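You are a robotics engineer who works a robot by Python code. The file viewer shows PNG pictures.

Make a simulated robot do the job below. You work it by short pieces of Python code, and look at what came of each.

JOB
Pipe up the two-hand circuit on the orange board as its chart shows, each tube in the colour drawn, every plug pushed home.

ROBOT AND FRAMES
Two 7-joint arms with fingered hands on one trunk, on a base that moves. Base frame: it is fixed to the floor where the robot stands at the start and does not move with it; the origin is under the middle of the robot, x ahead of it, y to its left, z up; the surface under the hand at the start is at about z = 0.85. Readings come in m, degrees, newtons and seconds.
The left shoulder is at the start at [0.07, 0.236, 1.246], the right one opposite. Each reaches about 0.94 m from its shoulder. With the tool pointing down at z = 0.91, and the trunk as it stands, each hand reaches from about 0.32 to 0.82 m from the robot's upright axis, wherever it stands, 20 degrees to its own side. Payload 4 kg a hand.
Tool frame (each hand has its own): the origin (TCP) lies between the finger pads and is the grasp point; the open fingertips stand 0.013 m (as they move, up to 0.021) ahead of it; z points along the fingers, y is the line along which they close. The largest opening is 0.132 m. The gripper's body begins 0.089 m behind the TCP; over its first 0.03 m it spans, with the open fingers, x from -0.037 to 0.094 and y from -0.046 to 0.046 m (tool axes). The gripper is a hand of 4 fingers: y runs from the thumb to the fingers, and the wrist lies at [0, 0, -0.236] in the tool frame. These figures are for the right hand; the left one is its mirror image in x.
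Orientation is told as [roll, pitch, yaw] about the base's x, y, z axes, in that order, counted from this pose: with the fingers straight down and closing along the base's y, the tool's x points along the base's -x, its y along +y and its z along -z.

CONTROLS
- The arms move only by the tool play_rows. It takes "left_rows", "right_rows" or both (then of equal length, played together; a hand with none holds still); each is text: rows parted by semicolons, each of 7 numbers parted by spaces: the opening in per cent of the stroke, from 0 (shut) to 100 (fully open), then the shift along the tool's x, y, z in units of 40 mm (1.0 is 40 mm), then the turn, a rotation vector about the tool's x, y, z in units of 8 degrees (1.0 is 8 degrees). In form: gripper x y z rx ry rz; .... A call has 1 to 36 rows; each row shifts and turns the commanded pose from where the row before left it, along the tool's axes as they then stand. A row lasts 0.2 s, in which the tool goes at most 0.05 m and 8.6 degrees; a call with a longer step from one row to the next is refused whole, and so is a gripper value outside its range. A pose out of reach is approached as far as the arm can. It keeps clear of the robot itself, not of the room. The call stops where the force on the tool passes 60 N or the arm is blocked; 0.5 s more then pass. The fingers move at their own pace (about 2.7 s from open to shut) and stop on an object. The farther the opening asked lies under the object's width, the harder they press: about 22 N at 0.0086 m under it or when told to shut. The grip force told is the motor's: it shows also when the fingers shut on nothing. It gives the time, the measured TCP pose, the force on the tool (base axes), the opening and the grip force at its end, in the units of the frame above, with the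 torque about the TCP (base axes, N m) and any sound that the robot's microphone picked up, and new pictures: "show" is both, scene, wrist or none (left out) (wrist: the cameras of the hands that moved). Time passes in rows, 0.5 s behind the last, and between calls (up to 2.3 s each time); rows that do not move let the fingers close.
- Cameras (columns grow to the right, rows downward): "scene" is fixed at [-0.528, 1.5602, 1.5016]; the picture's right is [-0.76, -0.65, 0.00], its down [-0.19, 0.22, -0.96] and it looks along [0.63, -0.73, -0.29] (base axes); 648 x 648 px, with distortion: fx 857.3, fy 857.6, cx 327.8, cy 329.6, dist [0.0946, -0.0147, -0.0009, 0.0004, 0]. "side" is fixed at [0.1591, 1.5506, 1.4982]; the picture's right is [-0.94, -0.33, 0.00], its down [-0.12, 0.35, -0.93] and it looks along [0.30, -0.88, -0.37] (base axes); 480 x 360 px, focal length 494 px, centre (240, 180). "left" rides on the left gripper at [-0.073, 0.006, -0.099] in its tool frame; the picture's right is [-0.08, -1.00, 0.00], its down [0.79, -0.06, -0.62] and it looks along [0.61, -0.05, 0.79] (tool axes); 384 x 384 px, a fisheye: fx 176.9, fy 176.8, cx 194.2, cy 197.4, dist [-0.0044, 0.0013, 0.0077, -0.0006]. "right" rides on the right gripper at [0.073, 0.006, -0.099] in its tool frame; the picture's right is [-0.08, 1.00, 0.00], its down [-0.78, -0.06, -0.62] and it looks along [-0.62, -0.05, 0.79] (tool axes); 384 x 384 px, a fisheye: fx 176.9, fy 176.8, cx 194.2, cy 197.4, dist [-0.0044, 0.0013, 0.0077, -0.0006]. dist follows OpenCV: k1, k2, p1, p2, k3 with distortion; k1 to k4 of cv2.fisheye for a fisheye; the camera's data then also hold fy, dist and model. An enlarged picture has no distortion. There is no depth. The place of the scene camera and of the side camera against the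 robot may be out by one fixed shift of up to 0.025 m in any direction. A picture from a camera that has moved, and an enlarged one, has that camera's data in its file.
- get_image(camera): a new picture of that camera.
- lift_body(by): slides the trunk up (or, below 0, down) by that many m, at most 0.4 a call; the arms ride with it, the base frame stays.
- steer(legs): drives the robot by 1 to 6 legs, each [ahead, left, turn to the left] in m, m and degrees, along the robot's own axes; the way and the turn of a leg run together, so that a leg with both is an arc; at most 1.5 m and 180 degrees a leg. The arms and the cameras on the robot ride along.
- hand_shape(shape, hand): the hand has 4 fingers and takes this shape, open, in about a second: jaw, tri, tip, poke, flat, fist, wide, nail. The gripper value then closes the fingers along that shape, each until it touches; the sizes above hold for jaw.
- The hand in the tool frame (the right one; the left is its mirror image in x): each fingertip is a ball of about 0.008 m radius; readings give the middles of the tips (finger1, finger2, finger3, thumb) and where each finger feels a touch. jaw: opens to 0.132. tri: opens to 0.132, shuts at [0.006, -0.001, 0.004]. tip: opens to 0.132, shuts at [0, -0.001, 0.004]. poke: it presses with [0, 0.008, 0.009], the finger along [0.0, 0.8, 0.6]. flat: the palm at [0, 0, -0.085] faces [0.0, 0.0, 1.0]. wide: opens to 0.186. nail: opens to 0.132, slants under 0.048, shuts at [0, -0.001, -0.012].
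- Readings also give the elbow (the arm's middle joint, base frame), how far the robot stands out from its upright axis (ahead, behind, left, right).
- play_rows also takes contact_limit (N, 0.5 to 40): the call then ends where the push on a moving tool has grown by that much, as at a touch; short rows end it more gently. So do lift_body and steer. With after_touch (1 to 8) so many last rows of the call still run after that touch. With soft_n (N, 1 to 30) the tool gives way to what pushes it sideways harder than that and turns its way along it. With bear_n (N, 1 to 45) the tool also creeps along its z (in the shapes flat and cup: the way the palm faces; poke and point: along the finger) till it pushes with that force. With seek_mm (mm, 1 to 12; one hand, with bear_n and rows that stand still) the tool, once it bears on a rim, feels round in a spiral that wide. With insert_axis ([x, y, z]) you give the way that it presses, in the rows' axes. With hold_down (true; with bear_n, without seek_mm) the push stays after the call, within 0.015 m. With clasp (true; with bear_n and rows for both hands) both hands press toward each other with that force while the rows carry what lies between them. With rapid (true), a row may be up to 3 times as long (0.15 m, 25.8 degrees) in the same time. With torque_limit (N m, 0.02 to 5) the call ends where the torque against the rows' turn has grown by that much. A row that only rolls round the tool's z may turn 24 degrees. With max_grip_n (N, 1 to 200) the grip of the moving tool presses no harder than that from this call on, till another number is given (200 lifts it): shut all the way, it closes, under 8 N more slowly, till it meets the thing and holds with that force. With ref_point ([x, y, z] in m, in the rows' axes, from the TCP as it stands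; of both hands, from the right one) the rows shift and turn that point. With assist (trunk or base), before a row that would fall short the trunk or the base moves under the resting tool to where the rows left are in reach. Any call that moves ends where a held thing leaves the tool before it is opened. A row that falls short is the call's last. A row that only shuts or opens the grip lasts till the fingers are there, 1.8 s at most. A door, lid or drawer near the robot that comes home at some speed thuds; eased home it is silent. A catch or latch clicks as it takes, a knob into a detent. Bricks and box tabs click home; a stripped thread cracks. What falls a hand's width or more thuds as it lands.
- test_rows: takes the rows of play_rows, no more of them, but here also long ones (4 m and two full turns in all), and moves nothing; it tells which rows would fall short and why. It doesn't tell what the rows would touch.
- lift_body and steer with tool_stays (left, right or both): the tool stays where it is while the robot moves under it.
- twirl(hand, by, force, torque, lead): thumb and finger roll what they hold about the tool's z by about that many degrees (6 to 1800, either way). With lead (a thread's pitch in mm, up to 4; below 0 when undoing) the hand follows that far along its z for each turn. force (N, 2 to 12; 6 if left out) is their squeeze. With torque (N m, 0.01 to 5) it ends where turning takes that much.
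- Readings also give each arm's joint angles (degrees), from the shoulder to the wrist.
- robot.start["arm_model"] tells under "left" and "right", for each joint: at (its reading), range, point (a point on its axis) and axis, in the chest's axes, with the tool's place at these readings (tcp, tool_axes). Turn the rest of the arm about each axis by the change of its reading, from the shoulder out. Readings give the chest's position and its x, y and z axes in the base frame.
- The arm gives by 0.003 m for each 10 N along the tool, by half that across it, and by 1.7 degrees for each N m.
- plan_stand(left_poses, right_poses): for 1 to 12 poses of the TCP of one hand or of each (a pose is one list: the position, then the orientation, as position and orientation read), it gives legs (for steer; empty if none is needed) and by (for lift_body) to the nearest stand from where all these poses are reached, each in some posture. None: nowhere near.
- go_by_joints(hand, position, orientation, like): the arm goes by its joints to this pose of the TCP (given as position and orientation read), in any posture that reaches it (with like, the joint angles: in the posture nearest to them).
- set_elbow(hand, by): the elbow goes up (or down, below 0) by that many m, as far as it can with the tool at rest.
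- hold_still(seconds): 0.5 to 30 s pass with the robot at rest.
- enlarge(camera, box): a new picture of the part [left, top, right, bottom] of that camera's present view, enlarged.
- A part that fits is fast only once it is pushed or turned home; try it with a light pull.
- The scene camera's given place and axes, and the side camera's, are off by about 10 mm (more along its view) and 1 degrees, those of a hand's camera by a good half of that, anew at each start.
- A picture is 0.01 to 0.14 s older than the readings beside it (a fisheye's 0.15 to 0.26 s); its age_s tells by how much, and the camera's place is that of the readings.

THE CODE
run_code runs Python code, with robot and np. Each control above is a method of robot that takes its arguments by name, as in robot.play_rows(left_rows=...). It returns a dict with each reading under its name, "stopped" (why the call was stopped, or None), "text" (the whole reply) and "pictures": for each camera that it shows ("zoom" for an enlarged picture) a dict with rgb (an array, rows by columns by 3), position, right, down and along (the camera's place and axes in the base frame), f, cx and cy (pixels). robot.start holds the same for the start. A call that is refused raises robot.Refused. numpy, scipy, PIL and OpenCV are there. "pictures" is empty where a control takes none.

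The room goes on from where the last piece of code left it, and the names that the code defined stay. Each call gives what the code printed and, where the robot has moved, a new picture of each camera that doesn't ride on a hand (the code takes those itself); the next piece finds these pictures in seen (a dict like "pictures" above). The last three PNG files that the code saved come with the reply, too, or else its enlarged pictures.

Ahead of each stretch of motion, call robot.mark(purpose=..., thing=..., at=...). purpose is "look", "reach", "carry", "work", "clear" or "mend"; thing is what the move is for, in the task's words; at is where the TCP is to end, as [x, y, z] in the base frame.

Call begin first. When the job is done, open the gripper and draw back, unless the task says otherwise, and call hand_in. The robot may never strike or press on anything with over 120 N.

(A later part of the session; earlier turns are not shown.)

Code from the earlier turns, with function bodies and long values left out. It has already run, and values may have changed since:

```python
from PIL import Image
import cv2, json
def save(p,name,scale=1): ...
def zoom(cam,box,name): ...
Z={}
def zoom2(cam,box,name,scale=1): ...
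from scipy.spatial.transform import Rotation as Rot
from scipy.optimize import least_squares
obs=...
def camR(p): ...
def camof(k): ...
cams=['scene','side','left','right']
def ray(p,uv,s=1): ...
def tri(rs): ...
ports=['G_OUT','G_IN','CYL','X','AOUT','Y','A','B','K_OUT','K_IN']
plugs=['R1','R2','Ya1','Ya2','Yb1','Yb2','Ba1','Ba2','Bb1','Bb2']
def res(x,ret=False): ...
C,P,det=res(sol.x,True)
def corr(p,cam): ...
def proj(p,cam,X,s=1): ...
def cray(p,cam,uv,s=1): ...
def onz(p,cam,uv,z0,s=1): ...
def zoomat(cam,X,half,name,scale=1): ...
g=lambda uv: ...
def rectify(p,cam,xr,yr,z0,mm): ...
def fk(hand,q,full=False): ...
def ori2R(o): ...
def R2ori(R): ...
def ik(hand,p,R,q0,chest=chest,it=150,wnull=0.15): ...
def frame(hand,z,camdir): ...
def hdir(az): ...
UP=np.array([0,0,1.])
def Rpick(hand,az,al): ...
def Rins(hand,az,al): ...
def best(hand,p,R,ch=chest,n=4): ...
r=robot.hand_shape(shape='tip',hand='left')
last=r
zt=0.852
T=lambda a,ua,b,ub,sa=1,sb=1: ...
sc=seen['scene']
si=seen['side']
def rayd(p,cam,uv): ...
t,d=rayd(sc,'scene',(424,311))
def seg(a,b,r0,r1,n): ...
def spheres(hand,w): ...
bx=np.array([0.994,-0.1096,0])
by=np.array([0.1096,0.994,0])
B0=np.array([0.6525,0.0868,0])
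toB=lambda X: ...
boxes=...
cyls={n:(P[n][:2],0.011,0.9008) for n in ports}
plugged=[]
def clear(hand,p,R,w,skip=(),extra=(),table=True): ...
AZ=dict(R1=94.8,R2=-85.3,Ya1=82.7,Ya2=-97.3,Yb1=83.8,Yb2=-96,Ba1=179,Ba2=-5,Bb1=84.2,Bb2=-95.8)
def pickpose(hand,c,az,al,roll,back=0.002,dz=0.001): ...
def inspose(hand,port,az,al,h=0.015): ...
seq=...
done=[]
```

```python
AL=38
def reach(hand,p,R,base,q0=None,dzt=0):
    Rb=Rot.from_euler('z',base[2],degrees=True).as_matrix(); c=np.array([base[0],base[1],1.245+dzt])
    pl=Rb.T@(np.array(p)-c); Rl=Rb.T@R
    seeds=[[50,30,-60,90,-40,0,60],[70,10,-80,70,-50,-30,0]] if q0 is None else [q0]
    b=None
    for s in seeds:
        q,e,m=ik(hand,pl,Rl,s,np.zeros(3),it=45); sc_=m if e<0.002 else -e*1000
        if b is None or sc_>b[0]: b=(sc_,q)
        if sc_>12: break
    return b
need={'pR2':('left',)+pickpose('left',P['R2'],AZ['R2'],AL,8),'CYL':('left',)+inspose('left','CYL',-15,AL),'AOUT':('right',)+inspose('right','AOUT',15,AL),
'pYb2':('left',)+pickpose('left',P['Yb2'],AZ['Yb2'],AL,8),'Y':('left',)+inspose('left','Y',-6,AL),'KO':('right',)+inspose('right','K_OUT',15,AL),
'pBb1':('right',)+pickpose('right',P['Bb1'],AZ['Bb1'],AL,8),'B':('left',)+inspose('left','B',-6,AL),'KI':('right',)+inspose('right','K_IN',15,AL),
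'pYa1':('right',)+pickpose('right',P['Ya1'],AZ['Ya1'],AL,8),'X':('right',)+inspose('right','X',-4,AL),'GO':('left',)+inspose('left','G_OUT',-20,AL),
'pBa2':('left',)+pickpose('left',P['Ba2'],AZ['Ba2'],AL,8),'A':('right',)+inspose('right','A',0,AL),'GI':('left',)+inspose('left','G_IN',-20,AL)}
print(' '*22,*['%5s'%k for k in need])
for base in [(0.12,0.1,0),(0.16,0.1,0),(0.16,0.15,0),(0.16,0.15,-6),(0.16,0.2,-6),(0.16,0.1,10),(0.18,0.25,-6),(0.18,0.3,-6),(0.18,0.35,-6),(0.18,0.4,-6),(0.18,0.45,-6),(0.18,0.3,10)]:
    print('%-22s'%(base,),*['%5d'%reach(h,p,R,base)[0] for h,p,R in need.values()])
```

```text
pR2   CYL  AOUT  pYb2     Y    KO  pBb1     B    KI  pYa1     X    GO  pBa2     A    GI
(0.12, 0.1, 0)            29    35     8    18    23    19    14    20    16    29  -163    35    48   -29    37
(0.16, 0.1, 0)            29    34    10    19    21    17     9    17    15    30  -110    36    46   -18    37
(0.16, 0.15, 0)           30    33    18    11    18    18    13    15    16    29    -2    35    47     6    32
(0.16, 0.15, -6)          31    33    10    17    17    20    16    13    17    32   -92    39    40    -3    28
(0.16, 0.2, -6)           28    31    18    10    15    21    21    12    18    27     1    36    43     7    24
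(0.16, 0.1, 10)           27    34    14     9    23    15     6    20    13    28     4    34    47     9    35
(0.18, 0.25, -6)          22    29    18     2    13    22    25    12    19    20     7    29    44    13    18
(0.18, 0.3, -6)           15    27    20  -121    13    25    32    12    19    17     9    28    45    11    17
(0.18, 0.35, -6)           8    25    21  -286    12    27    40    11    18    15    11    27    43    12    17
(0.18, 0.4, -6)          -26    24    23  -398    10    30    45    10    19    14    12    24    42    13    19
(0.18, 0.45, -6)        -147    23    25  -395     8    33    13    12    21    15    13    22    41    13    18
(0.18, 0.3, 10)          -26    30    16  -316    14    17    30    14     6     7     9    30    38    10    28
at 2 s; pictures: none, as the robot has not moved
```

```python
for uv in [(250,640),(399,626),(316,598)]:
    t,d=rayd(sc,'scene',uv); print('caster',t+d*(0-t[2])/d[2])
for uv in [(240,352),(176,357)]:
    t,d=rayd(si,'side',uv); print('caster side',t+d*(0.03-t[2])/d[2])
t,d=rayd(sc,'scene',(568,590)); print('leg',t+d*(0-t[2])/d[2])
# hand-camera corrections kept in the camera's own frame
CF={}
for cam,k in (('left','l1'),('right','r1')):
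    c=C[cams.index(cam)]; Rc=camR(Z[k]); CF[cam]=np.r_[Rc.T@c[:3],Rc.T@c[3:]]
for cam,k in (('scene','sc_0'),('side','si_b')):
    c=C[cams.index(cam)]; Rc=camR(Z[k]); CF[cam]=np.r_[Rc.T@c[:3],Rc.T@c[3:]]
def corr(p,cam):
    Rc=camR(p); c=CF[cam]; return p['position']+Rc@c[:3], Rc@Rot.from_rotvec(c[3:]).as_matrix()
def pose(h): return np.array(last[h+'_position']),ori2R(last[h+'_orientation'])
grip={'left':100.,'right':100.}
def path_lin(p0,Ra,p1,Rb):
    rv=Rot.from_matrix(Ra.T@Rb).as_rotvec()
    return lambda s:(p0+(np.array(p1)-p0)*s,Ra@Rot.from_rotvec(rv*s).as_matrix())
def bez(pts,s):
    pts=[np.array(q,float) for q in pts]
    while len(pts)>1: pts=[a*(1-s)+b*s for a,b in zip(pts[:-1],pts[1:])]
    return pts[0]
def path_bez(pts,Ra,Rb,s0=0,s1=1):
    rv=Rot.from_matrix(Ra.T@Rb).as_rotvec()
    def f(s):
        u=np.clip((s-s0)/(s1-s0),0,1); u=u if (s0==0 and s1==1) else u*u*(3-2*u)
        return bez(pts,s),Ra@Rot.from_rotvec(rv*u).as_matrix()
    return f
def ease(n):
    t=np.linspace(0,1,n+1); return 0.25*t+0.75*(t*t*(3-2*t)) if n>2 else t
def sample(f,n): return [f(s) for s in ease(n)[1:]]
def mkrows(start,poses,g):
    p,R=start; out=[]; g=np.broadcast_to(g,(len(poses),))
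    for (p1,R1),gi in zip(poses,g):
        d=R.T@(p1-p)/0.04; rv=np.degrees(Rot.from_matrix(R.T@R1).as_rotvec())/8
        out.append('%.1f '%gi+' '.join('%.4f'%v for v in np.r_[d,rv])); p,R=p1,R1
    return '; '.join(out)
def nrows(f,vmax=0.04,wmax=7.5,nmin=2):
    for n in range(nmin,80):
        ps=[f(0)]+sample(f,n)
        if all(np.linalg.norm(b[0]-a[0])<=vmax and np.degrees(Rot.from_matrix(a[1].T@b[1]).magnitude())<=wmax for a,b in zip(ps[:-1],ps[1:])): return n
def brief(r,hs=('left','right')):
    print('stopped:',r.get('stopped'),'t',r.get('t'),{k:v for k,v in r.items() if 'sound' in k or 'heard' in k})
    for h in hs: print(h,*[(k,r.get(h+'_'+k)) for k in ('position','orientation','force','width','finger_force','joint angles')])
def play(L=None,R=None,gl=None,gr=None,test=False,**kw):
    global last
    a={}
    for h,ps,g in (('left',L,gl),('right',R,gr)):
        if ps is not None:
            g=grip[h] if g is None else g
            a[h+'_rows']=mkrows(pose(h),ps,g)
            if not test: grip[h]=float(np.atleast_1d(g)[-1])
    if test: return robot.test_rows(**a)['text']
    last=robot.play_rows(**a,**kw); return last
def minclear(h,ps,w,**kw):
    o=[clear(h,p,R,w,**kw)[0]+(i,) for i,(p,R) in enumerate(ps)]; return min(o)
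def handgap(pl,pr,wl=0.03,wr=0.03):
    a,la=spheres('left',wl); b,lb=spheres('right',wr)
    A=a[:,:3]@pl[1].T+pl[0]; B=b[:,:3]@pr[1].T+pr[0]
    D=np.linalg.norm(A[:,None]-B[None],axis=2)-a[:,3][:,None]-b[:,3][None]; i,j=np.unravel_index(D.argmin(),D.shape); return round(D.min()*1000),str(la[i]),str(lb[j])
need.update({'hangL':('left',np.array([0.6,0.2,1.22]),Rpick('left',-85,AL)),'grabR':('right',np.array([0.6,0.25,0.94]),Rins('right',20,AL)),
 'overA':('left',np.array([0.78,0.28,1.17]),Rpick('left',-75,AL)),'overK':('left',np.array([0.75,0.12,1.17]),Rpick('left',-75,AL)),
 'hangR':('right',np.array([0.56,0.2,1.22]),Rpick('right',80,AL)),'grabL':('left',np.array([0.56,0.15,0.94]),Rins('left',-20,AL)),'overB':('right',np.array([0.70,0.3,1.17]),Rpick('right',75,AL)),'overG':('right',np.array([0.78,0.48,1.17]),Rpick('right',75,AL))})
print(' '*18,*['%5s'%k for k in need])
for base in [(0.14,0.13,0),(0.14,0.16,-3),(0.18,0.33,0),(0.18,0.36,-3)]:
    print('%-18s'%(base,),*['%5d'%reach(h,p,R,base)[0] for h,p,R in need.values()])
```

```text
caster [0.9642 0.143  0.    ]
caster [ 0.6933 -0.1741  0.    ]
caster [ 0.9562 -0.1196  0.    ]
caster side [ 0.6972 -0.0642  0.03  ]
caster side [0.9412 0.0537 0.03  ]
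leg [ 0.4199 -0.6531  0.    ]
                     pR2   CYL  AOUT  pYb2     Y    KO  pBb1     B    KI  pYa1     X    GO  pBa2     A    GI hangL grabR overA overK hangR grabL overB overG
(0.14, 0.13, 0)       30    34    14    14    20    19    14    17    16    33   -59    35    48     2    38   -17    14    14     6  -136     4    -9   -60
(0.14, 0.16, -3)      30    33    15    12    18    21    18    15    17    32   -42    36    46     3    33   -38    15    14     3  -117     6    -5   -36
(0.18, 0.33, 0)        4    27    19  -282    12    25    35    12    13    12    10    28    44    11    22  -109   -17     3     1   -73   -13   -25     4
(0.18, 0.36, -3)       3    26    21  -295    11    27    40    12    16    13    11    27    44    12    20  -121   -15     1     1   -41   -23    -9     5
at 2 s; pictures: none, as the robot has not moved
```

```python
base=(0.14,0.15,0)
for nm,h,p in [('hangL','left',[0.6,0.2,1.2]),('overA','left',[0.76,0.32,1.15]),('overK','left',[0.72,0.14,1.15]),('hangR','right',[0.56,0.12,1.2]),('overB','right',[0.68,0.24,1.15])]:
    sg=-1 if h=='left' else 1
    for el in (38,25,10):
        o=[reach(h,np.array(p),Rpick(h,sg*az,el),base) for az in (100,85,70,55)]
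        print(nm,el,['%d'%a[0] for a in o],o[1][1].round(0))
o=reach('left',np.array([0.6,0.2,1.2]),Rpick('left',-85,38),base,dzt=0.1); print(o)
```

```text
hangL 38 ['12', '-20', '-109', '-219'] [ 79.  50. -44. 119. -73.  24. 171.]
hangL 25 ['14', '1', '-71', '-170'] [ 61.  53. -32. 123. -64.  24. 171.]
hangL 10 ['18', '8', '-10', '-57'] [ 38.  46. -13. 124. -62.  24. 163.]
overA 38 ['17', '15', '15', '1'] [ 98.  50. -82.  78. -68.  43. 139.]
overA 25 ['20', '18', '19', '8'] [ 83.  53. -66.  79. -65.  45. 137.]
overA 10 ['24', '22', '24', '18'] [ 66.  52. -49.  77. -62.  50. 134.]
overK 38 ['17', '13', '-9', '-91'] [ 84.  36. -61.  93. -68.  20. 159.]
overK 25 ['19', '18', '7', '-22'] [ 68.  37. -46.  95. -65.  19. 153.]
overK 10 ['22', '23', '18', '15'] [ 52.  34. -33.  96. -60.  21. 146.]
hangR 38 ['4', '-62', '-161', '-274'] [ 73.  45. -34. 127. -79.  20. 171.]
hangR 25 ['8', '-33', '-119', '-201'] [ 55.  46. -21. 131. -71.  19. 171.]
hangR 10 ['12', '3', '-37', '-103'] [ 35.  45. -11. 132. -60.  19. 169.]
overB 38 ['16', '4', '-48', '-148'] [ 80.  26. -56.  98. -70.   8. 167.]
overB 25 ['19', '12', '-2', '-53'] [ 64.  27. -42. 102. -67.   5. 160.]
overB 10 ['22', '22', '17', '17'] [ 49.  25. -33. 104. -60.   8. 150.]
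(np.float64(5.6240928918575435), array([ 65.1591,  53.6793, -47.2723, 122.9292, -66.3982,  16.2592, 166.3759]))
at 2 s; pictures: none, as the robot has not moved
```

```python
robot.mark(purpose='reach',thing='red tube (stand at the board)',at=[0.657,0.511,1.103])
last=robot.steer(legs=[[0.14,0.15,0]],tool_stays='right')
print(last['text'])
pl=robot.get_image(camera='left')['pictures']['left']; save(pl,'a.png',2)
```

```text
t: 6.8
left_position: [0.659, 0.5108, 1.1017]
left_orientation: [0.0, 0.1, -0.2]
left_force: [0.2, -0.8, 0.1]
left_wrist_torque: [-0.03, 0.01, 0.0]
left_width: 0.1319
left_finger_force: 0.1
left_shape: tip
left_fingertips: [[-0.0229, 0.1026, -0.0107], [-0.0001, 0.0735, 0.0048], [0.0228, 0.1021, -0.011], [0.0, -0.0759, 0.0038]]
left_joint angles: [-25.8, 146.4, 17.9, 103.6, -54.6, 41.9, -129.9]
left_elbow: [0.37, 0.568, 1.4963]
right_position: [0.554, -0.1715, 1.1653]
right_orientation: [0.0, 0.1, -0.1]
right_force: [-0.2, 0.4, -0.2]
right_wrist_torque: [-0.01, 0.0, -0.01]
right_width: 0.132
right_finger_force: 0.1
right_shape: tip
right_fingertips: [[0.0232, 0.1017, -0.011], [-0.0007, 0.0739, 0.0041], [-0.0235, 0.1023, -0.0116], [0.0008, -0.0755, 0.0042]]
right_joint angles: [161.2, 50.3, -137.3, 119.9, -84.0, 40.7, 53.6]
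right_elbow: [0.3106, -0.3401, 1.4632]
trunk travel left (down, up): [-0.725, 0.215]
robot x, y, heading: [0.1412, 0.1475, -0.3]
stands out: [0.617, 0.288, 0.499, 0.572]
chest position: [0.1464, 0.15, 1.2467]
chest axes: [[1.0, -0.0025, -0.0029], [0.0025, 1.0, 0.0002], [0.0029, -0.0002, 1.0]]
at 7 s; pictures: scene, side, a.png
```

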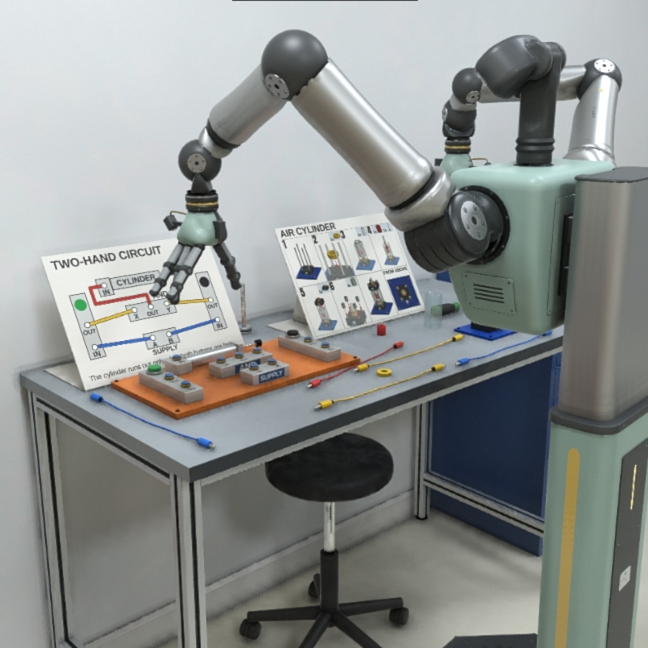

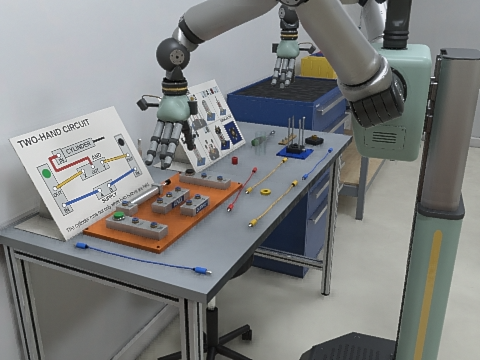

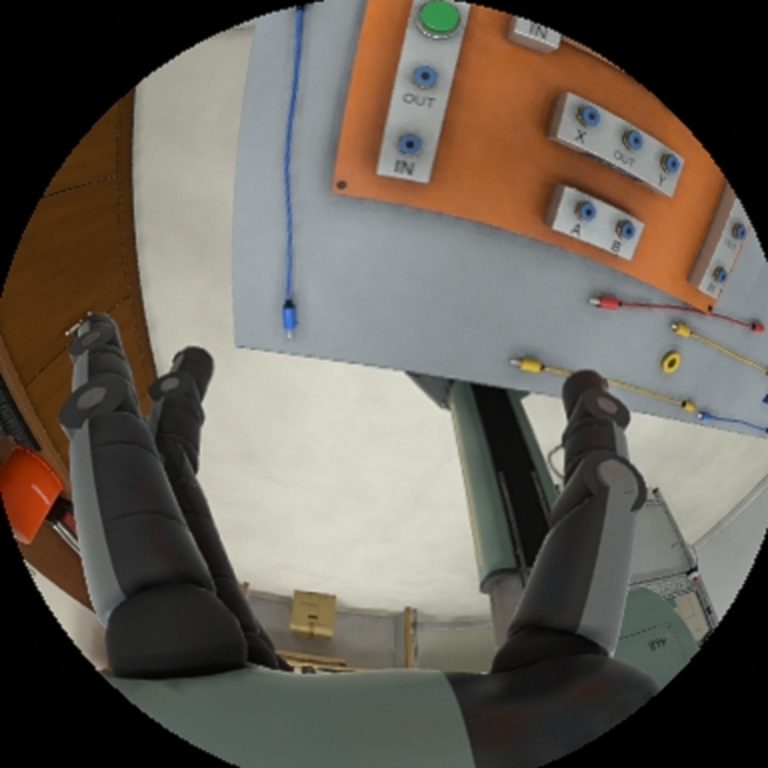

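```python
from scipy import ndimage as ndi
def pic(cam): return robot.get_image(camera=cam)['pictures'][cam]
def zat(cam,X,half,p=None):
    p=p or pic(cam); u=proj(p,cam,X); H,W=p['rgb'].shape[:2]
    t,R=corr(p,cam); q=R.T@(np.array(X)-t)
    if q[2]/np.linalg.norm(q)<0.42 or not(3<u[0]<W-3 and 3<u[1]<H-3): return None
    l=int(np.clip(round(u[0]-half),0,W-2*half)); t=int(np.clip(round(u[1]-half),0,H-2*half))
    return robot.enlarge(camera=cam,box=[l,t,l+2*half,t+2*half])['pictures']['zoom']
OBS=[]  # cam, position, R, name, direction in camera, sigma(rad), view id
for k,(s,o) in obs.items():
    p=Z[k]
    for n,uv in o.items():
        d=camR(p).T@ray(p,uv,s); OBS.append((camof(k),p['position'],camR(p),n,d,2.0/(p['f']*s)*(d[2]**1.5)+0.0003*(n in plugs),camof(k)+'0'))
def findport(cam,n,p=None,half=None,rad=0.012):
    half=half or {'scene':30,'side':25}.get(cam,20)
    q=zat(cam,P[n],half,p)
    if q is None: return None,None,None
    mm=0.1; c=P[n]; im=rectify(q,cam,(c[0]-rad,c[0]+rad),(c[1]-rad,c[1]+rad),c[2],mm)[:int(rad*2e4),:int(rad*2e4)].copy()
    f=cv2.GaussianBlur(im,(0,0),1.5).astype(float); b=(f[...,2]-f[...,0])/(f[...,2]+f[...,0]+10)
    blue=b>0.2; holes=ndi.binary_fill_holes(blue)&~blue; lb,k=ndi.label(holes); X=None
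    for i in range(1,k+1):
        m=lb==i; a=m.sum()*mm*mm
        if 30<a<75:
            r,cc=ndi.center_of_mass(m); X=np.array([c[0]+rad-r*mm/1000,c[1]+rad-cc*mm/1000,c[2]]); cv2.circle(im,(int(cc),int(r)),35,(255,0,0),1)
    cv2.putText(im,cam[:2]+' '+n,(3,15),0,0.5,(255,255,0),1)
    return X,q,im
def addobs(cam,q,n,X,vid,sig=None):
    t,R=corr(q,cam); d=R.T@(X-t); d/=np.linalg.norm(d)
    OBS.append((cam,q['position'],camR(q),n,d,sig or {'scene':0.00012,'side':0.0002}.get(cam,0.0008),vid))
def mosaic(tiles,ncol,name):
    tiles=list(tiles)
    while len(tiles)%ncol: tiles.append(tiles[0]*0)
    Image.fromarray(np.vstack([np.hstack(tiles[i:i+ncol]) for i in range(0,len(tiles),ncol)])).save(name)
def seeports(cam,vid,which=ports,**kw):
    p=pic(cam); tiles=[]
    for n in which:
        X,q,im=findport(cam,n,p,**kw)
        if im is not None: tiles.append(im)
        if X is not None: addobs(cam,q,n,X,vid); print(cam,n,((X-P[n])*1000)[:2].round(1),end='; ')
    print(); return tiles
tiles=seeports('scene','scene0')+seeports('side','side0')+seeports('left','left1')+seeports('right','right1')
mosaic(tiles,7,'a.png')
```

```text
scene G_OUT [ 1.1 -1.1]; scene G_IN [ 1.6 -1.4]; scene CYL [ 1.4 -1.6]; scene X [ 1.4 -1. ]; scene AOUT [ 1.2 -0.6]; scene Y [ 1.7 -2.3]; scene A [ 1.7 -1.3]; scene B [ 2.8 -1.7]; scene K_OUT [ 0.6 -1. ]; scene K_IN [ 1.2 -1.4]; 
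side G_OUT [ 0.6 -1. ]; side G_IN [ 0.3 -1. ]; side CYL [ 1.5 -2. ]; side X [ 0.8 -1. ]; side AOUT [ 0.3 -0.7]; side A [ 0.3 -0.8]; side B [ 1.4 -1.2]; side K_OUT [ 0.3 -1.2]; side K_IN [ 0.6 -1.2]; 
left G_OUT [ 1.8 -1.3]; left G_IN [ 0.9 -1. ]; left X [ 1.5 -1.3]; left AOUT [ 0.7 -0.6]; left Y [ 2.1 -2.9]; left A [ 0.3 -1.6]; left B [ 1.3 -1.9]; left K_OUT [ 0.4 -1.1]; 
right G_OUT [7.2 7.8]; right G_IN [5.  6.7]; right X [6.3 5.2]; right A [3.2 3.2]; right K_IN [ 2.1 -0.9];
at 7 s; pictures: a.png
```

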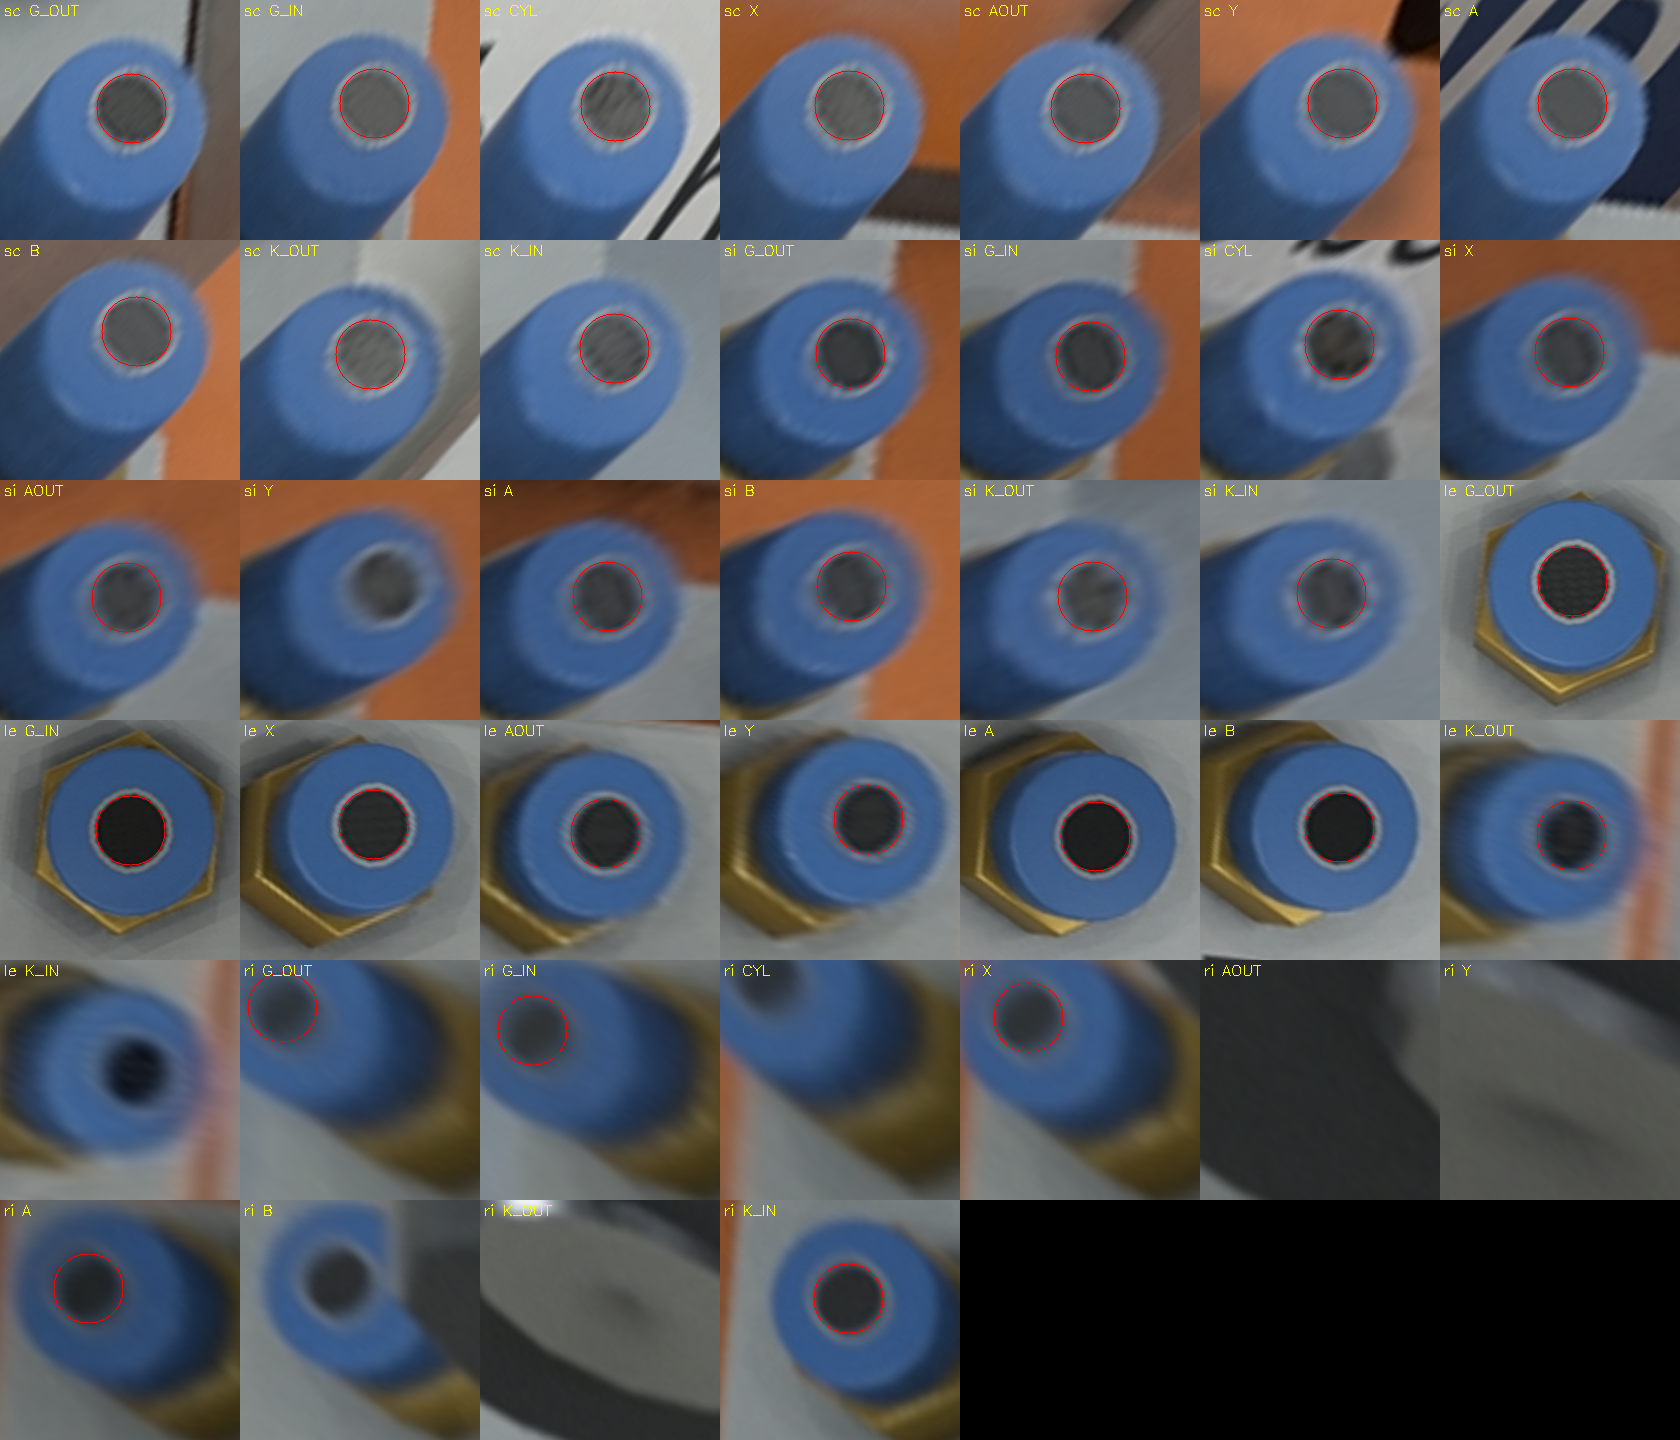

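```python
OBS=[o for k,o in enumerate(OBS) if not (k<sum(len(v[1]) for v in obs.values()) and o[3] in ports and o[0] in ('scene','side'))]
nman=len([o for o in OBS if o[5]!=0.00012 and o[5]!=0.0002 and o[5]!=0.0008])
OBS=[o[:5]+(o[5]*1.5,)+o[6:] if i<nman else o for i,o in enumerate(OBS)]
EXTRA=[]  # points known in a hand's tool frame, seen by that hand's own camera: (cam, pos in nominal cam frame, dir, sigma m)
def BA(show=True):
    nm=sorted({o[3] for o in OBS}); vids=sorted({o[6] for o in OBS if o[0] in ('left','right')})
    ci=np.array([cams.index(o[0]) for o in OBS]); pi=np.array([nm.index(o[3]) for o in OBS]); vi=np.array([vids.index(o[6]) if o[6] in vids else -1 for o in OBS])
    T=np.array([o[1] for o in OBS]); RR=np.array([o[2] for o in OBS]); D=np.array([o[4] for o in OBS]); SG=np.array([o[5] for o in OBS])
    ip=[nm.index(n) for n in ports]; ig=[nm.index(n) for n in plugs if n in nm]
    def f(x,ret=False):
        c=x[:24].reshape(4,6); X=x[24:24+3*len(nm)].reshape(-1,3); V=np.vstack([x[24+3*len(nm):].reshape(-1,6),np.zeros(6)])
        cc=c[ci]+V[vi]
        q=np.einsum('nji,nj->ni',RR,X[pi]-T)-cc[:,:3]; q=Rot.from_rotvec(-cc[:,3:]).apply(q); dist=np.linalg.norm(q,axis=1)
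        e=q/dist[:,None]-D
        r=[(e/SG[:,None]).ravel(),(c[:2,:3]/0.018).ravel(),(c[:2,3:]/np.radians(0.8)).ravel(),(c[2:,:3]/0.004).ravel(),(c[2:,3:]/np.radians(0.45)).ravel(),
           (V[:-1,:3]/0.0004).ravel(),(V[:-1,3:]/np.radians(0.07)).ravel(),(X[ip,2]-X[ip,2].mean())/0.0002,(X[ig,2]-X[ig,2].mean())/0.0005]
        for cam,pc,d,sg in EXTRA:
            k=cams.index(cam); qq=Rot.from_rotvec(-c[k,3:]).apply(pc-c[k,:3]); r.append((qq-d*np.linalg.norm(qq))/sg)
        return (c,X,V,np.linalg.norm(e,axis=1)*dist) if ret else np.concatenate(r)
    x0=np.r_[np.concatenate([CF[c] for c in cams]),np.array([P[n] for n in nm]).ravel(),np.zeros(6*len(vids))]
    s=least_squares(f,x0,loss='soft_l1',x_scale=0.001,max_nfev=30); c,X,V,e=f(s.x,True)
    for i,cn in enumerate(cams): CF[cn]=c[i]
    for n,x in zip(nm,X): P[n]=x
    if show:
        for cn in cams: print(cn,(CF[cn][:3]*1000).round(1),np.degrees(CF[cn][3:]).round(2))
        print({n:P[n].round(4).tolist() for n in ports+plugs})
        print('worst',[(OBS[i][6],OBS[i][3],round(e[i]*1000,1)) for i in np.argsort(-e)[:5]],'views max',np.abs(V[:,:3]).max().round(4),np.degrees(np.abs(V[:,3:]).max()).round(2))
BA()
def curbase(): return tuple(last['robot x, y, heading'])
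pp,Rp=pickpose('left',P['R2'],AZ['R2'],AL,8)
pre=pp-0.10*Rp[:,2]+UP*0.07
m,qpre=reach('left',pre,Rp,curbase()); print(pre,R2ori(Rp),m,qpre)
q0=np.array(last['left_joint angles']); ch=np.array(last['chest position'])
for s in np.linspace(0,1,11):
    p,R,pts,_=fk('left',q0*(1-s)+qpre*s,True); print(round(s,1),p+ch,R[:,2],pts[3]+ch)
```

```text
scene [ 9.2  8.2 17.2] [0.13 0.02 0.05]
side [6.1 7.6 8.4] [ 0.3   0.45 -0.1 ]
left [-3.4 -3.5  2.8] [-0.04 -0.4  -0.02]
right [-1.9  3.4 -7.9] [-0.14 -0.58 -0.21]
{'G_OUT': [0.806, 0.498, 0.9019], 'G_IN': [0.7464, 0.5048, 0.9019], 'CYL': [0.8912, 0.4081, 0.9019], 'X': [0.8051, 0.3574, 0.9019], 'AOUT': [0.7995, 0.3079, 0.9019], 'Y': [0.7938, 0.2582, 0.9019], 'A': [0.7179, 0.3422, 0.9019], 'B': [0.7122, 0.2926, 0.902], 'K_OUT': [0.7631, 0.1211, 0.9019], 'K_IN': [0.7037, 0.1276, 0.9019], 'R1': [0.6198, 0.2594, 0.8602], 'R2': [0.6471, -0.0792, 0.8601], 'Ya1': [0.5242, 0.3366, 0.86], 'Ya2': [0.4801, 0.0011, 0.8601], 'Yb1': [0.6078, 0.114, 0.8601], 'Yb2': [0.5709, -0.2233, 0.8601], 'Ba1': [0.5653, 0.6162, 0.86], 'Ba2': [0.9002, 0.6099, 0.8601], 'Bb1': [0.4593, -0.0716, 0.86], 'Bb2': [0.4238, -0.4073, 0.86]}
worst [('right0', 'AOUT', np.float64(4.4)), ('right0', 'X', np.float64(3.9)), ('right0', 'A', np.float64(3.3)), ('right0', 'G_IN', np.float64(3.3)), ('right0', 'CYL', np.float64(2.8))] views max 0.0001 0.06
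[0.6324 0.0034 0.9944] [ 12.8589 -51.2919 -95.4004] 20.5991217577458 [ 54.0659  21.646  -54.5536 107.7145 -63.4009 -17.7035 151.2193]
0.0 [0.6556 0.5109 1.107 ] [ 0.0042 -0.0009 -1.    ] [0.3663 0.5688 1.5004]
0.1 [0.6485 0.5814 1.104 ] [ 0.1279 -0.0736 -0.9891] [0.3156 0.6308 1.4719]
0.2 [0.6357 0.626  1.0761] [ 0.2247 -0.1492 -0.9629] [0.2735 0.68   1.4226]
0.3 [0.6281 0.6376 1.0301] [ 0.295  -0.2339 -0.9264] [0.2465 0.7138 1.3576]
0.4 [0.6319 0.6131 0.9779] [ 0.3398 -0.3294 -0.881 ] [0.2389 0.7305 1.2841]
0.5 [0.6472 0.5541 0.9322] [ 0.3591 -0.4322 -0.8272] [0.2523 0.7292 1.2104]
0.6 [0.6687 0.4658 0.9039] [ 0.3525 -0.535  -0.7678] [0.2848 0.71   1.1447]
0.7 [0.6873 0.3568 0.899 ] [ 0.3214 -0.6281 -0.7087] [0.3322 0.674  1.0942]
0.8 [0.6929 0.2374 0.9173] [ 0.2708 -0.7027 -0.658 ] [0.3879 0.6233 1.0636]
0.9 [0.6778 0.1181 0.9529] [ 0.2106 -0.7529 -0.6236] [0.4439 0.5606 1.0552]
1.0 [0.6384 0.0085 0.9961] [ 0.154  -0.7776 -0.6097] [0.4924 0.4892 1.0682]
at 7 s; pictures: none, as the robot has not moved
```

```python
for tgt in ([0.62,0.06,1.04],[0.62,0.10,1.06]):
  for seed in ([54,21,-54,107,-63,-17,151],[75,35,-75,105,-65,5,150],[90,45,-90,105,-65,20,150]):
    q,e,m=ik('left',np.array(tgt),Rp,seed,ch,it=60,wnull=0)
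    ps=[fk('left',q0*(1-s)+q*s) for s in np.linspace(0,1,21)]; ps=[(p+ch,R) for p,R in ps]
    print(tgt,q.round(0),round(e,4),round(m),'zmin',min(p[2] for p,R in ps).round(3),minclear('left',ps,0.132),handgap(ps[-1],pose('right'),0.132,0.132))
```

```text
[0.62, 0.06, 1.04] [ 56.  29. -49. 117. -70. -12. 159.] 0.0 13 zmin 0.945 (np.float64(44.8), 'table', 'act', 13) (140, 'cam', 'idle')
[0.62, 0.06, 1.04] [ 70.  36. -68. 119. -53.  -7. 164.] 0.0 8 zmin 0.968 (np.float64(47.8), 'board', 'tip', 13) (140, 'cam', 'idle')
[0.62, 0.06, 1.04] [ 81.  38. -82. 119. -43.  -4. 167.] 0.0 5 zmin 0.981 (np.float64(45.2), 'SUP', 'tip', 14) (140, 'cam', 'idle')
[0.62, 0.1, 1.06] [ 56.  34. -45. 120. -72.  -7. 160.] 0.0 12 zmin 0.973 (np.float64(73.1), 'table', 'act', 13) (180, 'cam', 'idle')
[0.62, 0.1, 1.06] [ 71.  42. -65. 122. -55.  -2. 164.] 0.0 8 zmin 0.993 (np.float64(75.5), 'board', 'tip', 13) (180, 'cam', 'idle')
[0.62, 0.1, 1.06] [ 83.  45. -80. 122. -44.   1. 167.] 0.0 5 zmin 1.003 (np.float64(72.6), 'SUP', 'tip', 14) (180, 'cam', 'idle')
at 7 s; pictures: none, as the robot has not moved
```

```python
robot.mark(purpose='reach',thing='red tube, right-hand plug',at=pp.tolist())
_,Rt=pickpose('left',P['R2'],-91,AL,8)
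last=robot.go_by_joints(hand='left',position=[0.63,0.09,1.05],orientation=R2ori(Rt).tolist(),like=[66,38,-62,118,-58,-2,155])
brief(last)
save(pic('left'),'a.png',2)
```

```text
stopped: None t 14.0 {}
left ('position', [0.6298, 0.0906, 1.0504]) ('orientation', [13.2, -51.2, -101.3]) ('force', [-1.1, 0.5, 0.0]) ('width', 0.1319) ('finger_force', 0.2) ('joint angles', [66.7, 37.8, -58.9, 115.8, -61.0, 1.4, 156.1])
right ('position', [0.5538, -0.1719, 1.1653]) ('orientation', [0.0, 0.1, -0.1]) ('force', [-0.3, 0.3, -0.5]) ('width', 0.132) ('finger_force', 0.1) ('joint angles', [161.4, 50.2, -137.2, 119.8, -84.2, 40.9, 53.4])
at 14 s; pictures: scene, side, a.png
```

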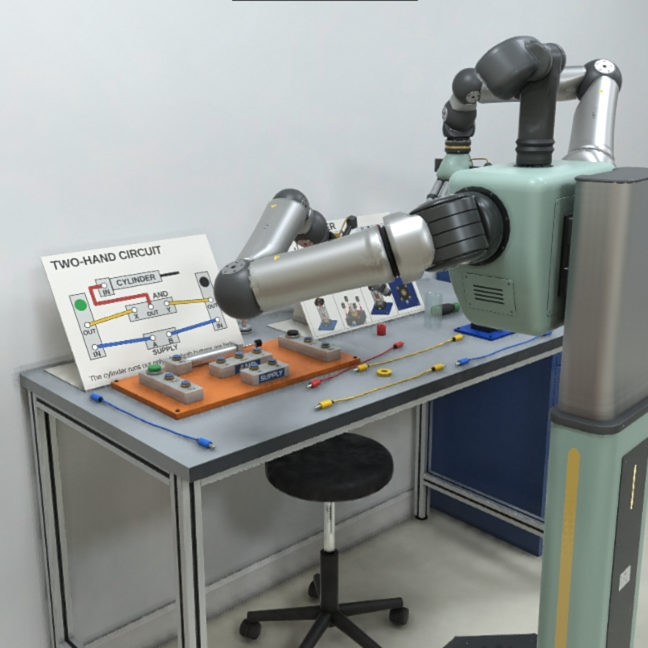

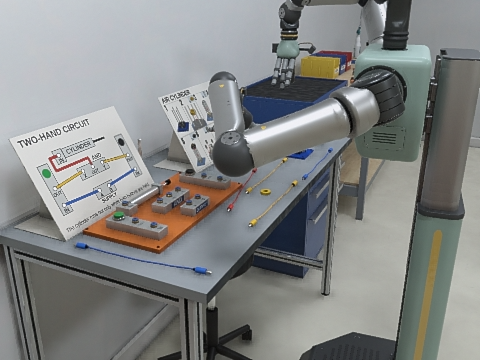

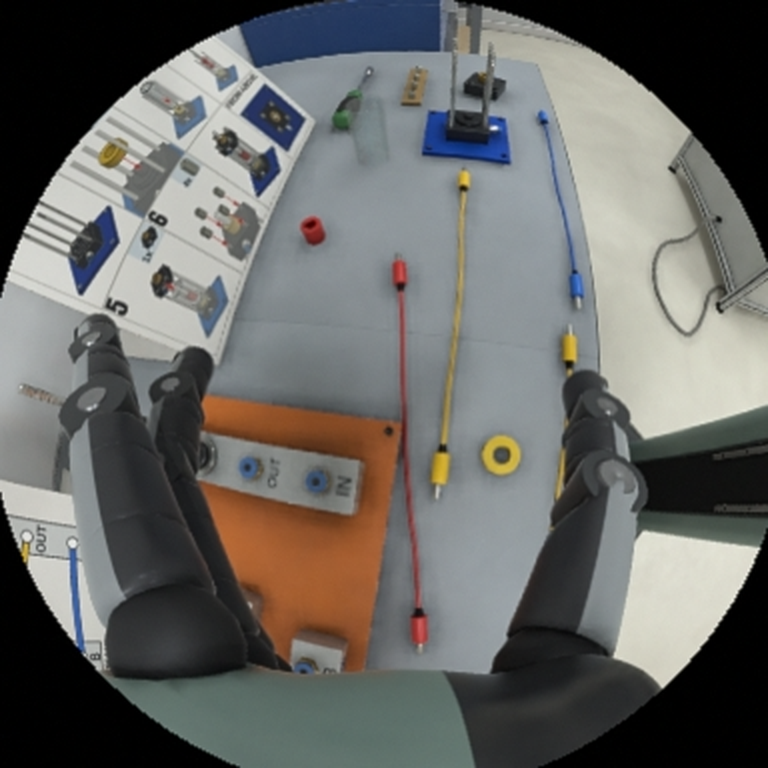

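```python
def colmask(rgb,col):
    f=cv2.GaussianBlur(rgb,(0,0),1.0).astype(float); r,g,b=f[...,0],f[...,1],f[...,2]
    if col=='R': return ((r-np.maximum(g,b))/(r+20)>0.27)&(g-b<0.25*r)
    if col=='Y': return ((np.minimum(r,g)-b)/(r+20)>0.3)&(g>0.62*r)
    return ((b-r)/(b+20)>0.36)
def bodyhull(q,cam,X,col):
    m=colmask(q['rgb'],col); u=proj(q,cam,X); t,_=corr(q,cam); pxmm=np.linalg.norm(proj(q,cam,X+corr(q,cam)[1][:,0]*0.001)-u)
    k=max(3,int(pxmm*3)|1); m2=cv2.morphologyEx(m.astype(np.uint8),cv2.MORPH_OPEN,cv2.getStructuringElement(cv2.MORPH_ELLIPSE,(3,3)))
    lb,n=ndi.label(m2)
    if n==0: return None
    dt=ndi.distance_transform_edt(m2); best_=None
    for i in range(1,n+1):
        mm_=lb==i
        if dt[mm_].max()<pxmm*3.5: continue
        c=np.array(ndi.center_of_mass(mm_))[::-1]; d=np.linalg.norm(c-u)
        if best_ is None or d<best_[0]: best_=(d,mm_)
    if best_ is None or best_[0]>pxmm*15: return None
    mm_=best_[1].astype(np.uint8); k=int(pxmm*5)|1
    core=cv2.dilate(cv2.morphologyEx(mm_,cv2.MORPH_OPEN,cv2.getStructuringElement(cv2.MORPH_ELLIPSE,(k,k))),np.ones((int(pxmm*2.5)|1,)*2,np.uint8))
    pts=np.argwhere((mm_>0)&(core>0))[:,::-1].astype(np.float32)
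    return cv2.convexHull(pts)[:,0] if len(pts)>10 else None
RB,HB=0.0078,0.013
def circ(c,u,r,n=48):
    a=np.cross(u,[0.3,0.5,0.81]); a/=np.linalg.norm(a); b=np.cross(u,a); th=np.linspace(0,2*np.pi,n,endpoint=False)
    return c+r*(np.outer(np.cos(th),a)+np.outer(np.sin(th),b))
def projN(q,cam,X):
    t,R=corr(q,cam); v=(X-t)@R; return v[:,:2]/v[:,2:]*q['f']+[q['cx'],q['cy']]
def bodypts(c,u): return np.vstack([circ(c+u*s*(HB-0.0007),u,RB) for s in (1,-1)]+[circ(c+u*s*HB,u,RB-0.0007) for s in (1,-1)])
TH=np.linspace(0,2*np.pi,48,endpoint=False); DIRS=np.stack([np.cos(TH),np.sin(TH)],1)
def drawplug(q,cam,c,u,im=None,s=1,color=(0,255,0)):
    im=cv2.resize(q['rgb'],None,fx=s,fy=s,interpolation=cv2.INTER_CUBIC) if im is None else im
    for X in (bodypts(c,u),np.vstack([circ(c+u*HB,u,0.003),circ(c+u*(HB+0.012),u,0.003),circ(c+u*(HB+0.014),u,0.0018)]),np.vstack([circ(c-u*HB,u,0.005),circ(c-u*(HB+0.008),u,0.003)])):
        h=cv2.convexHull(((projN(q,cam,X)+0.5)*s-0.5).astype(np.float32))[:,0]; cv2.polylines(im,[(h*16).astype(np.int32)],True,color,1,cv2.LINE_AA,4)
    return im
def findplug(cam,n,p=None,half=None):
    p=p or pic(cam); t,_=corr(p,cam)
    half=half or int(np.clip(p['f']*0.036/np.linalg.norm(P[n]-t),{'scene':30,'side':25}.get(cam,20),70))
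    q=zat(cam,P[n],half,p)
    if q is None: return None
    h=bodyhull(q,cam,P[n],n[0])
    if h is None: return None
    so=(h@DIRS.T).max(0)+0.5
    def f(x): return (projN(q,cam,bodypts(np.r_[x[:2],P[n][2]],hdir(x[2])))@DIRS.T).max(0)+x[3]-so
    s=least_squares(f,np.r_[P[n][:2],AZ[n],0],x_scale=[.001,.001,1,1],loss='soft_l1')
    c=np.r_[s.x[:2],P[n][2]]; im=drawplug(q,cam,c,hdir(s.x[2])); im=cv2.resize(im,(320,320),interpolation=cv2.INTER_AREA); cv2.putText(im,cam[:2]+' '+n,(3,15),0,0.5,(255,255,0),1)
    return c,s.x[2],q,im,np.sqrt(np.mean(s.fun**2)),s.x[3]
def seeplugs(cam,vid,which,add=True):
    p=pic(cam); tiles=[]
    for n in which:
        o=findplug(cam,n,p)
        if o is None: continue
        c,az,q,im,rms,gr=o; tiles.append(im); print(cam,n,((c-P[n])*1000)[:2].round(1),'az',round(az,1),'rms',round(rms,2),'grow',round(gr,1))
        if add and rms<1.6: addobs(cam,q,n,c,vid,{'scene':0.0002,'side':0.0003}.get(cam,0.001))
    return tiles
t1=seeports('left','left2',['K_IN','K_OUT'])
tiles=seeplugs('left','left2',['R1','R2','Yb1','Yb2','Ya2','Bb1'])+seeplugs('right','right2',['R1','R2','Yb1','Yb2','Ya2','Bb1'])+seeplugs('scene','scene0',plugs)+seeplugs('side','side0',['R1','R2','Ya1','Ba1','Ba2'])
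mosaic(tiles,6,'a.png')
```

```text
left K_IN [-1.9 -5.8]; left K_OUT [-1.2 -6.1]; 
left R1 [-1.8 -6.7] az 95.0 rms 1.52 grow -2.3
left R2 [-2.  -7.2] az -85.8 rms 2.24 grow -3.3
left Yb1 [-2.4 -7.6] az 83.5 rms 1.53 grow -2.4
left Yb2 [ -3.5 -11. ] az -95.0 rms 3.12 grow -4.7
left Ya2 [-3.4 -7.1] az -97.5 rms 0.99 grow -2.2
left Bb1 [-3.8 -7.6] az 84.2 rms 0.91 grow -1.4
right R1 [ 0.3 -5.2] az 80.3 rms 4.12 grow -6.2
right R2 [-0.  1.] az -86.6 rms 1.12 grow -1.9
right Yb1 [ 0.2 -1.2] az 81.9 rms 1.41 grow -3.0
right Yb2 [-0.4  0.7] az -96.1 rms 1.06 grow -2.3
right Ya2 [ 0.2 -1. ] az -97.7 rms 1.21 grow -2.1
right Bb1 [ 0.2 -0.5] az 84.1 rms 0.99 grow -1.7
scene R1 [-1.9  1.3] az 94.9 rms 1.23 grow -3.1
scene R2 [-2.3  1.5] az -78.1 rms 4.05 grow -7.3
scene Ya1 [-1.8  0.9] az 82.2 rms 1.3 grow -3.4
scene Ya2 [-2.3  1. ] az -93.2 rms 4.17 grow -6.7
scene Yb1 [-2.   1.2] az 82.4 rms 1.46 grow -3.4
scene Yb2 [-2.9  2.2] az -88.6 rms 3.56 grow -6.0
scene Ba1 [-2.1  1.5] az 178.5 rms 1.31 grow -3.9
scene Ba2 [1.5 0.3] az -7.0 rms 4.99 grow -8.6
scene Bb1 [-1.9  2.2] az 83.8 rms 1.56 grow -3.6
side Ba1 [-1.1  1.8] az 178.0 rms 0.78 grow -1.4
side Ba2 [ 1.4 -0. ] az -2.8 rms 1.45 grow -2.3
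at 14 s; pictures: a.png
```

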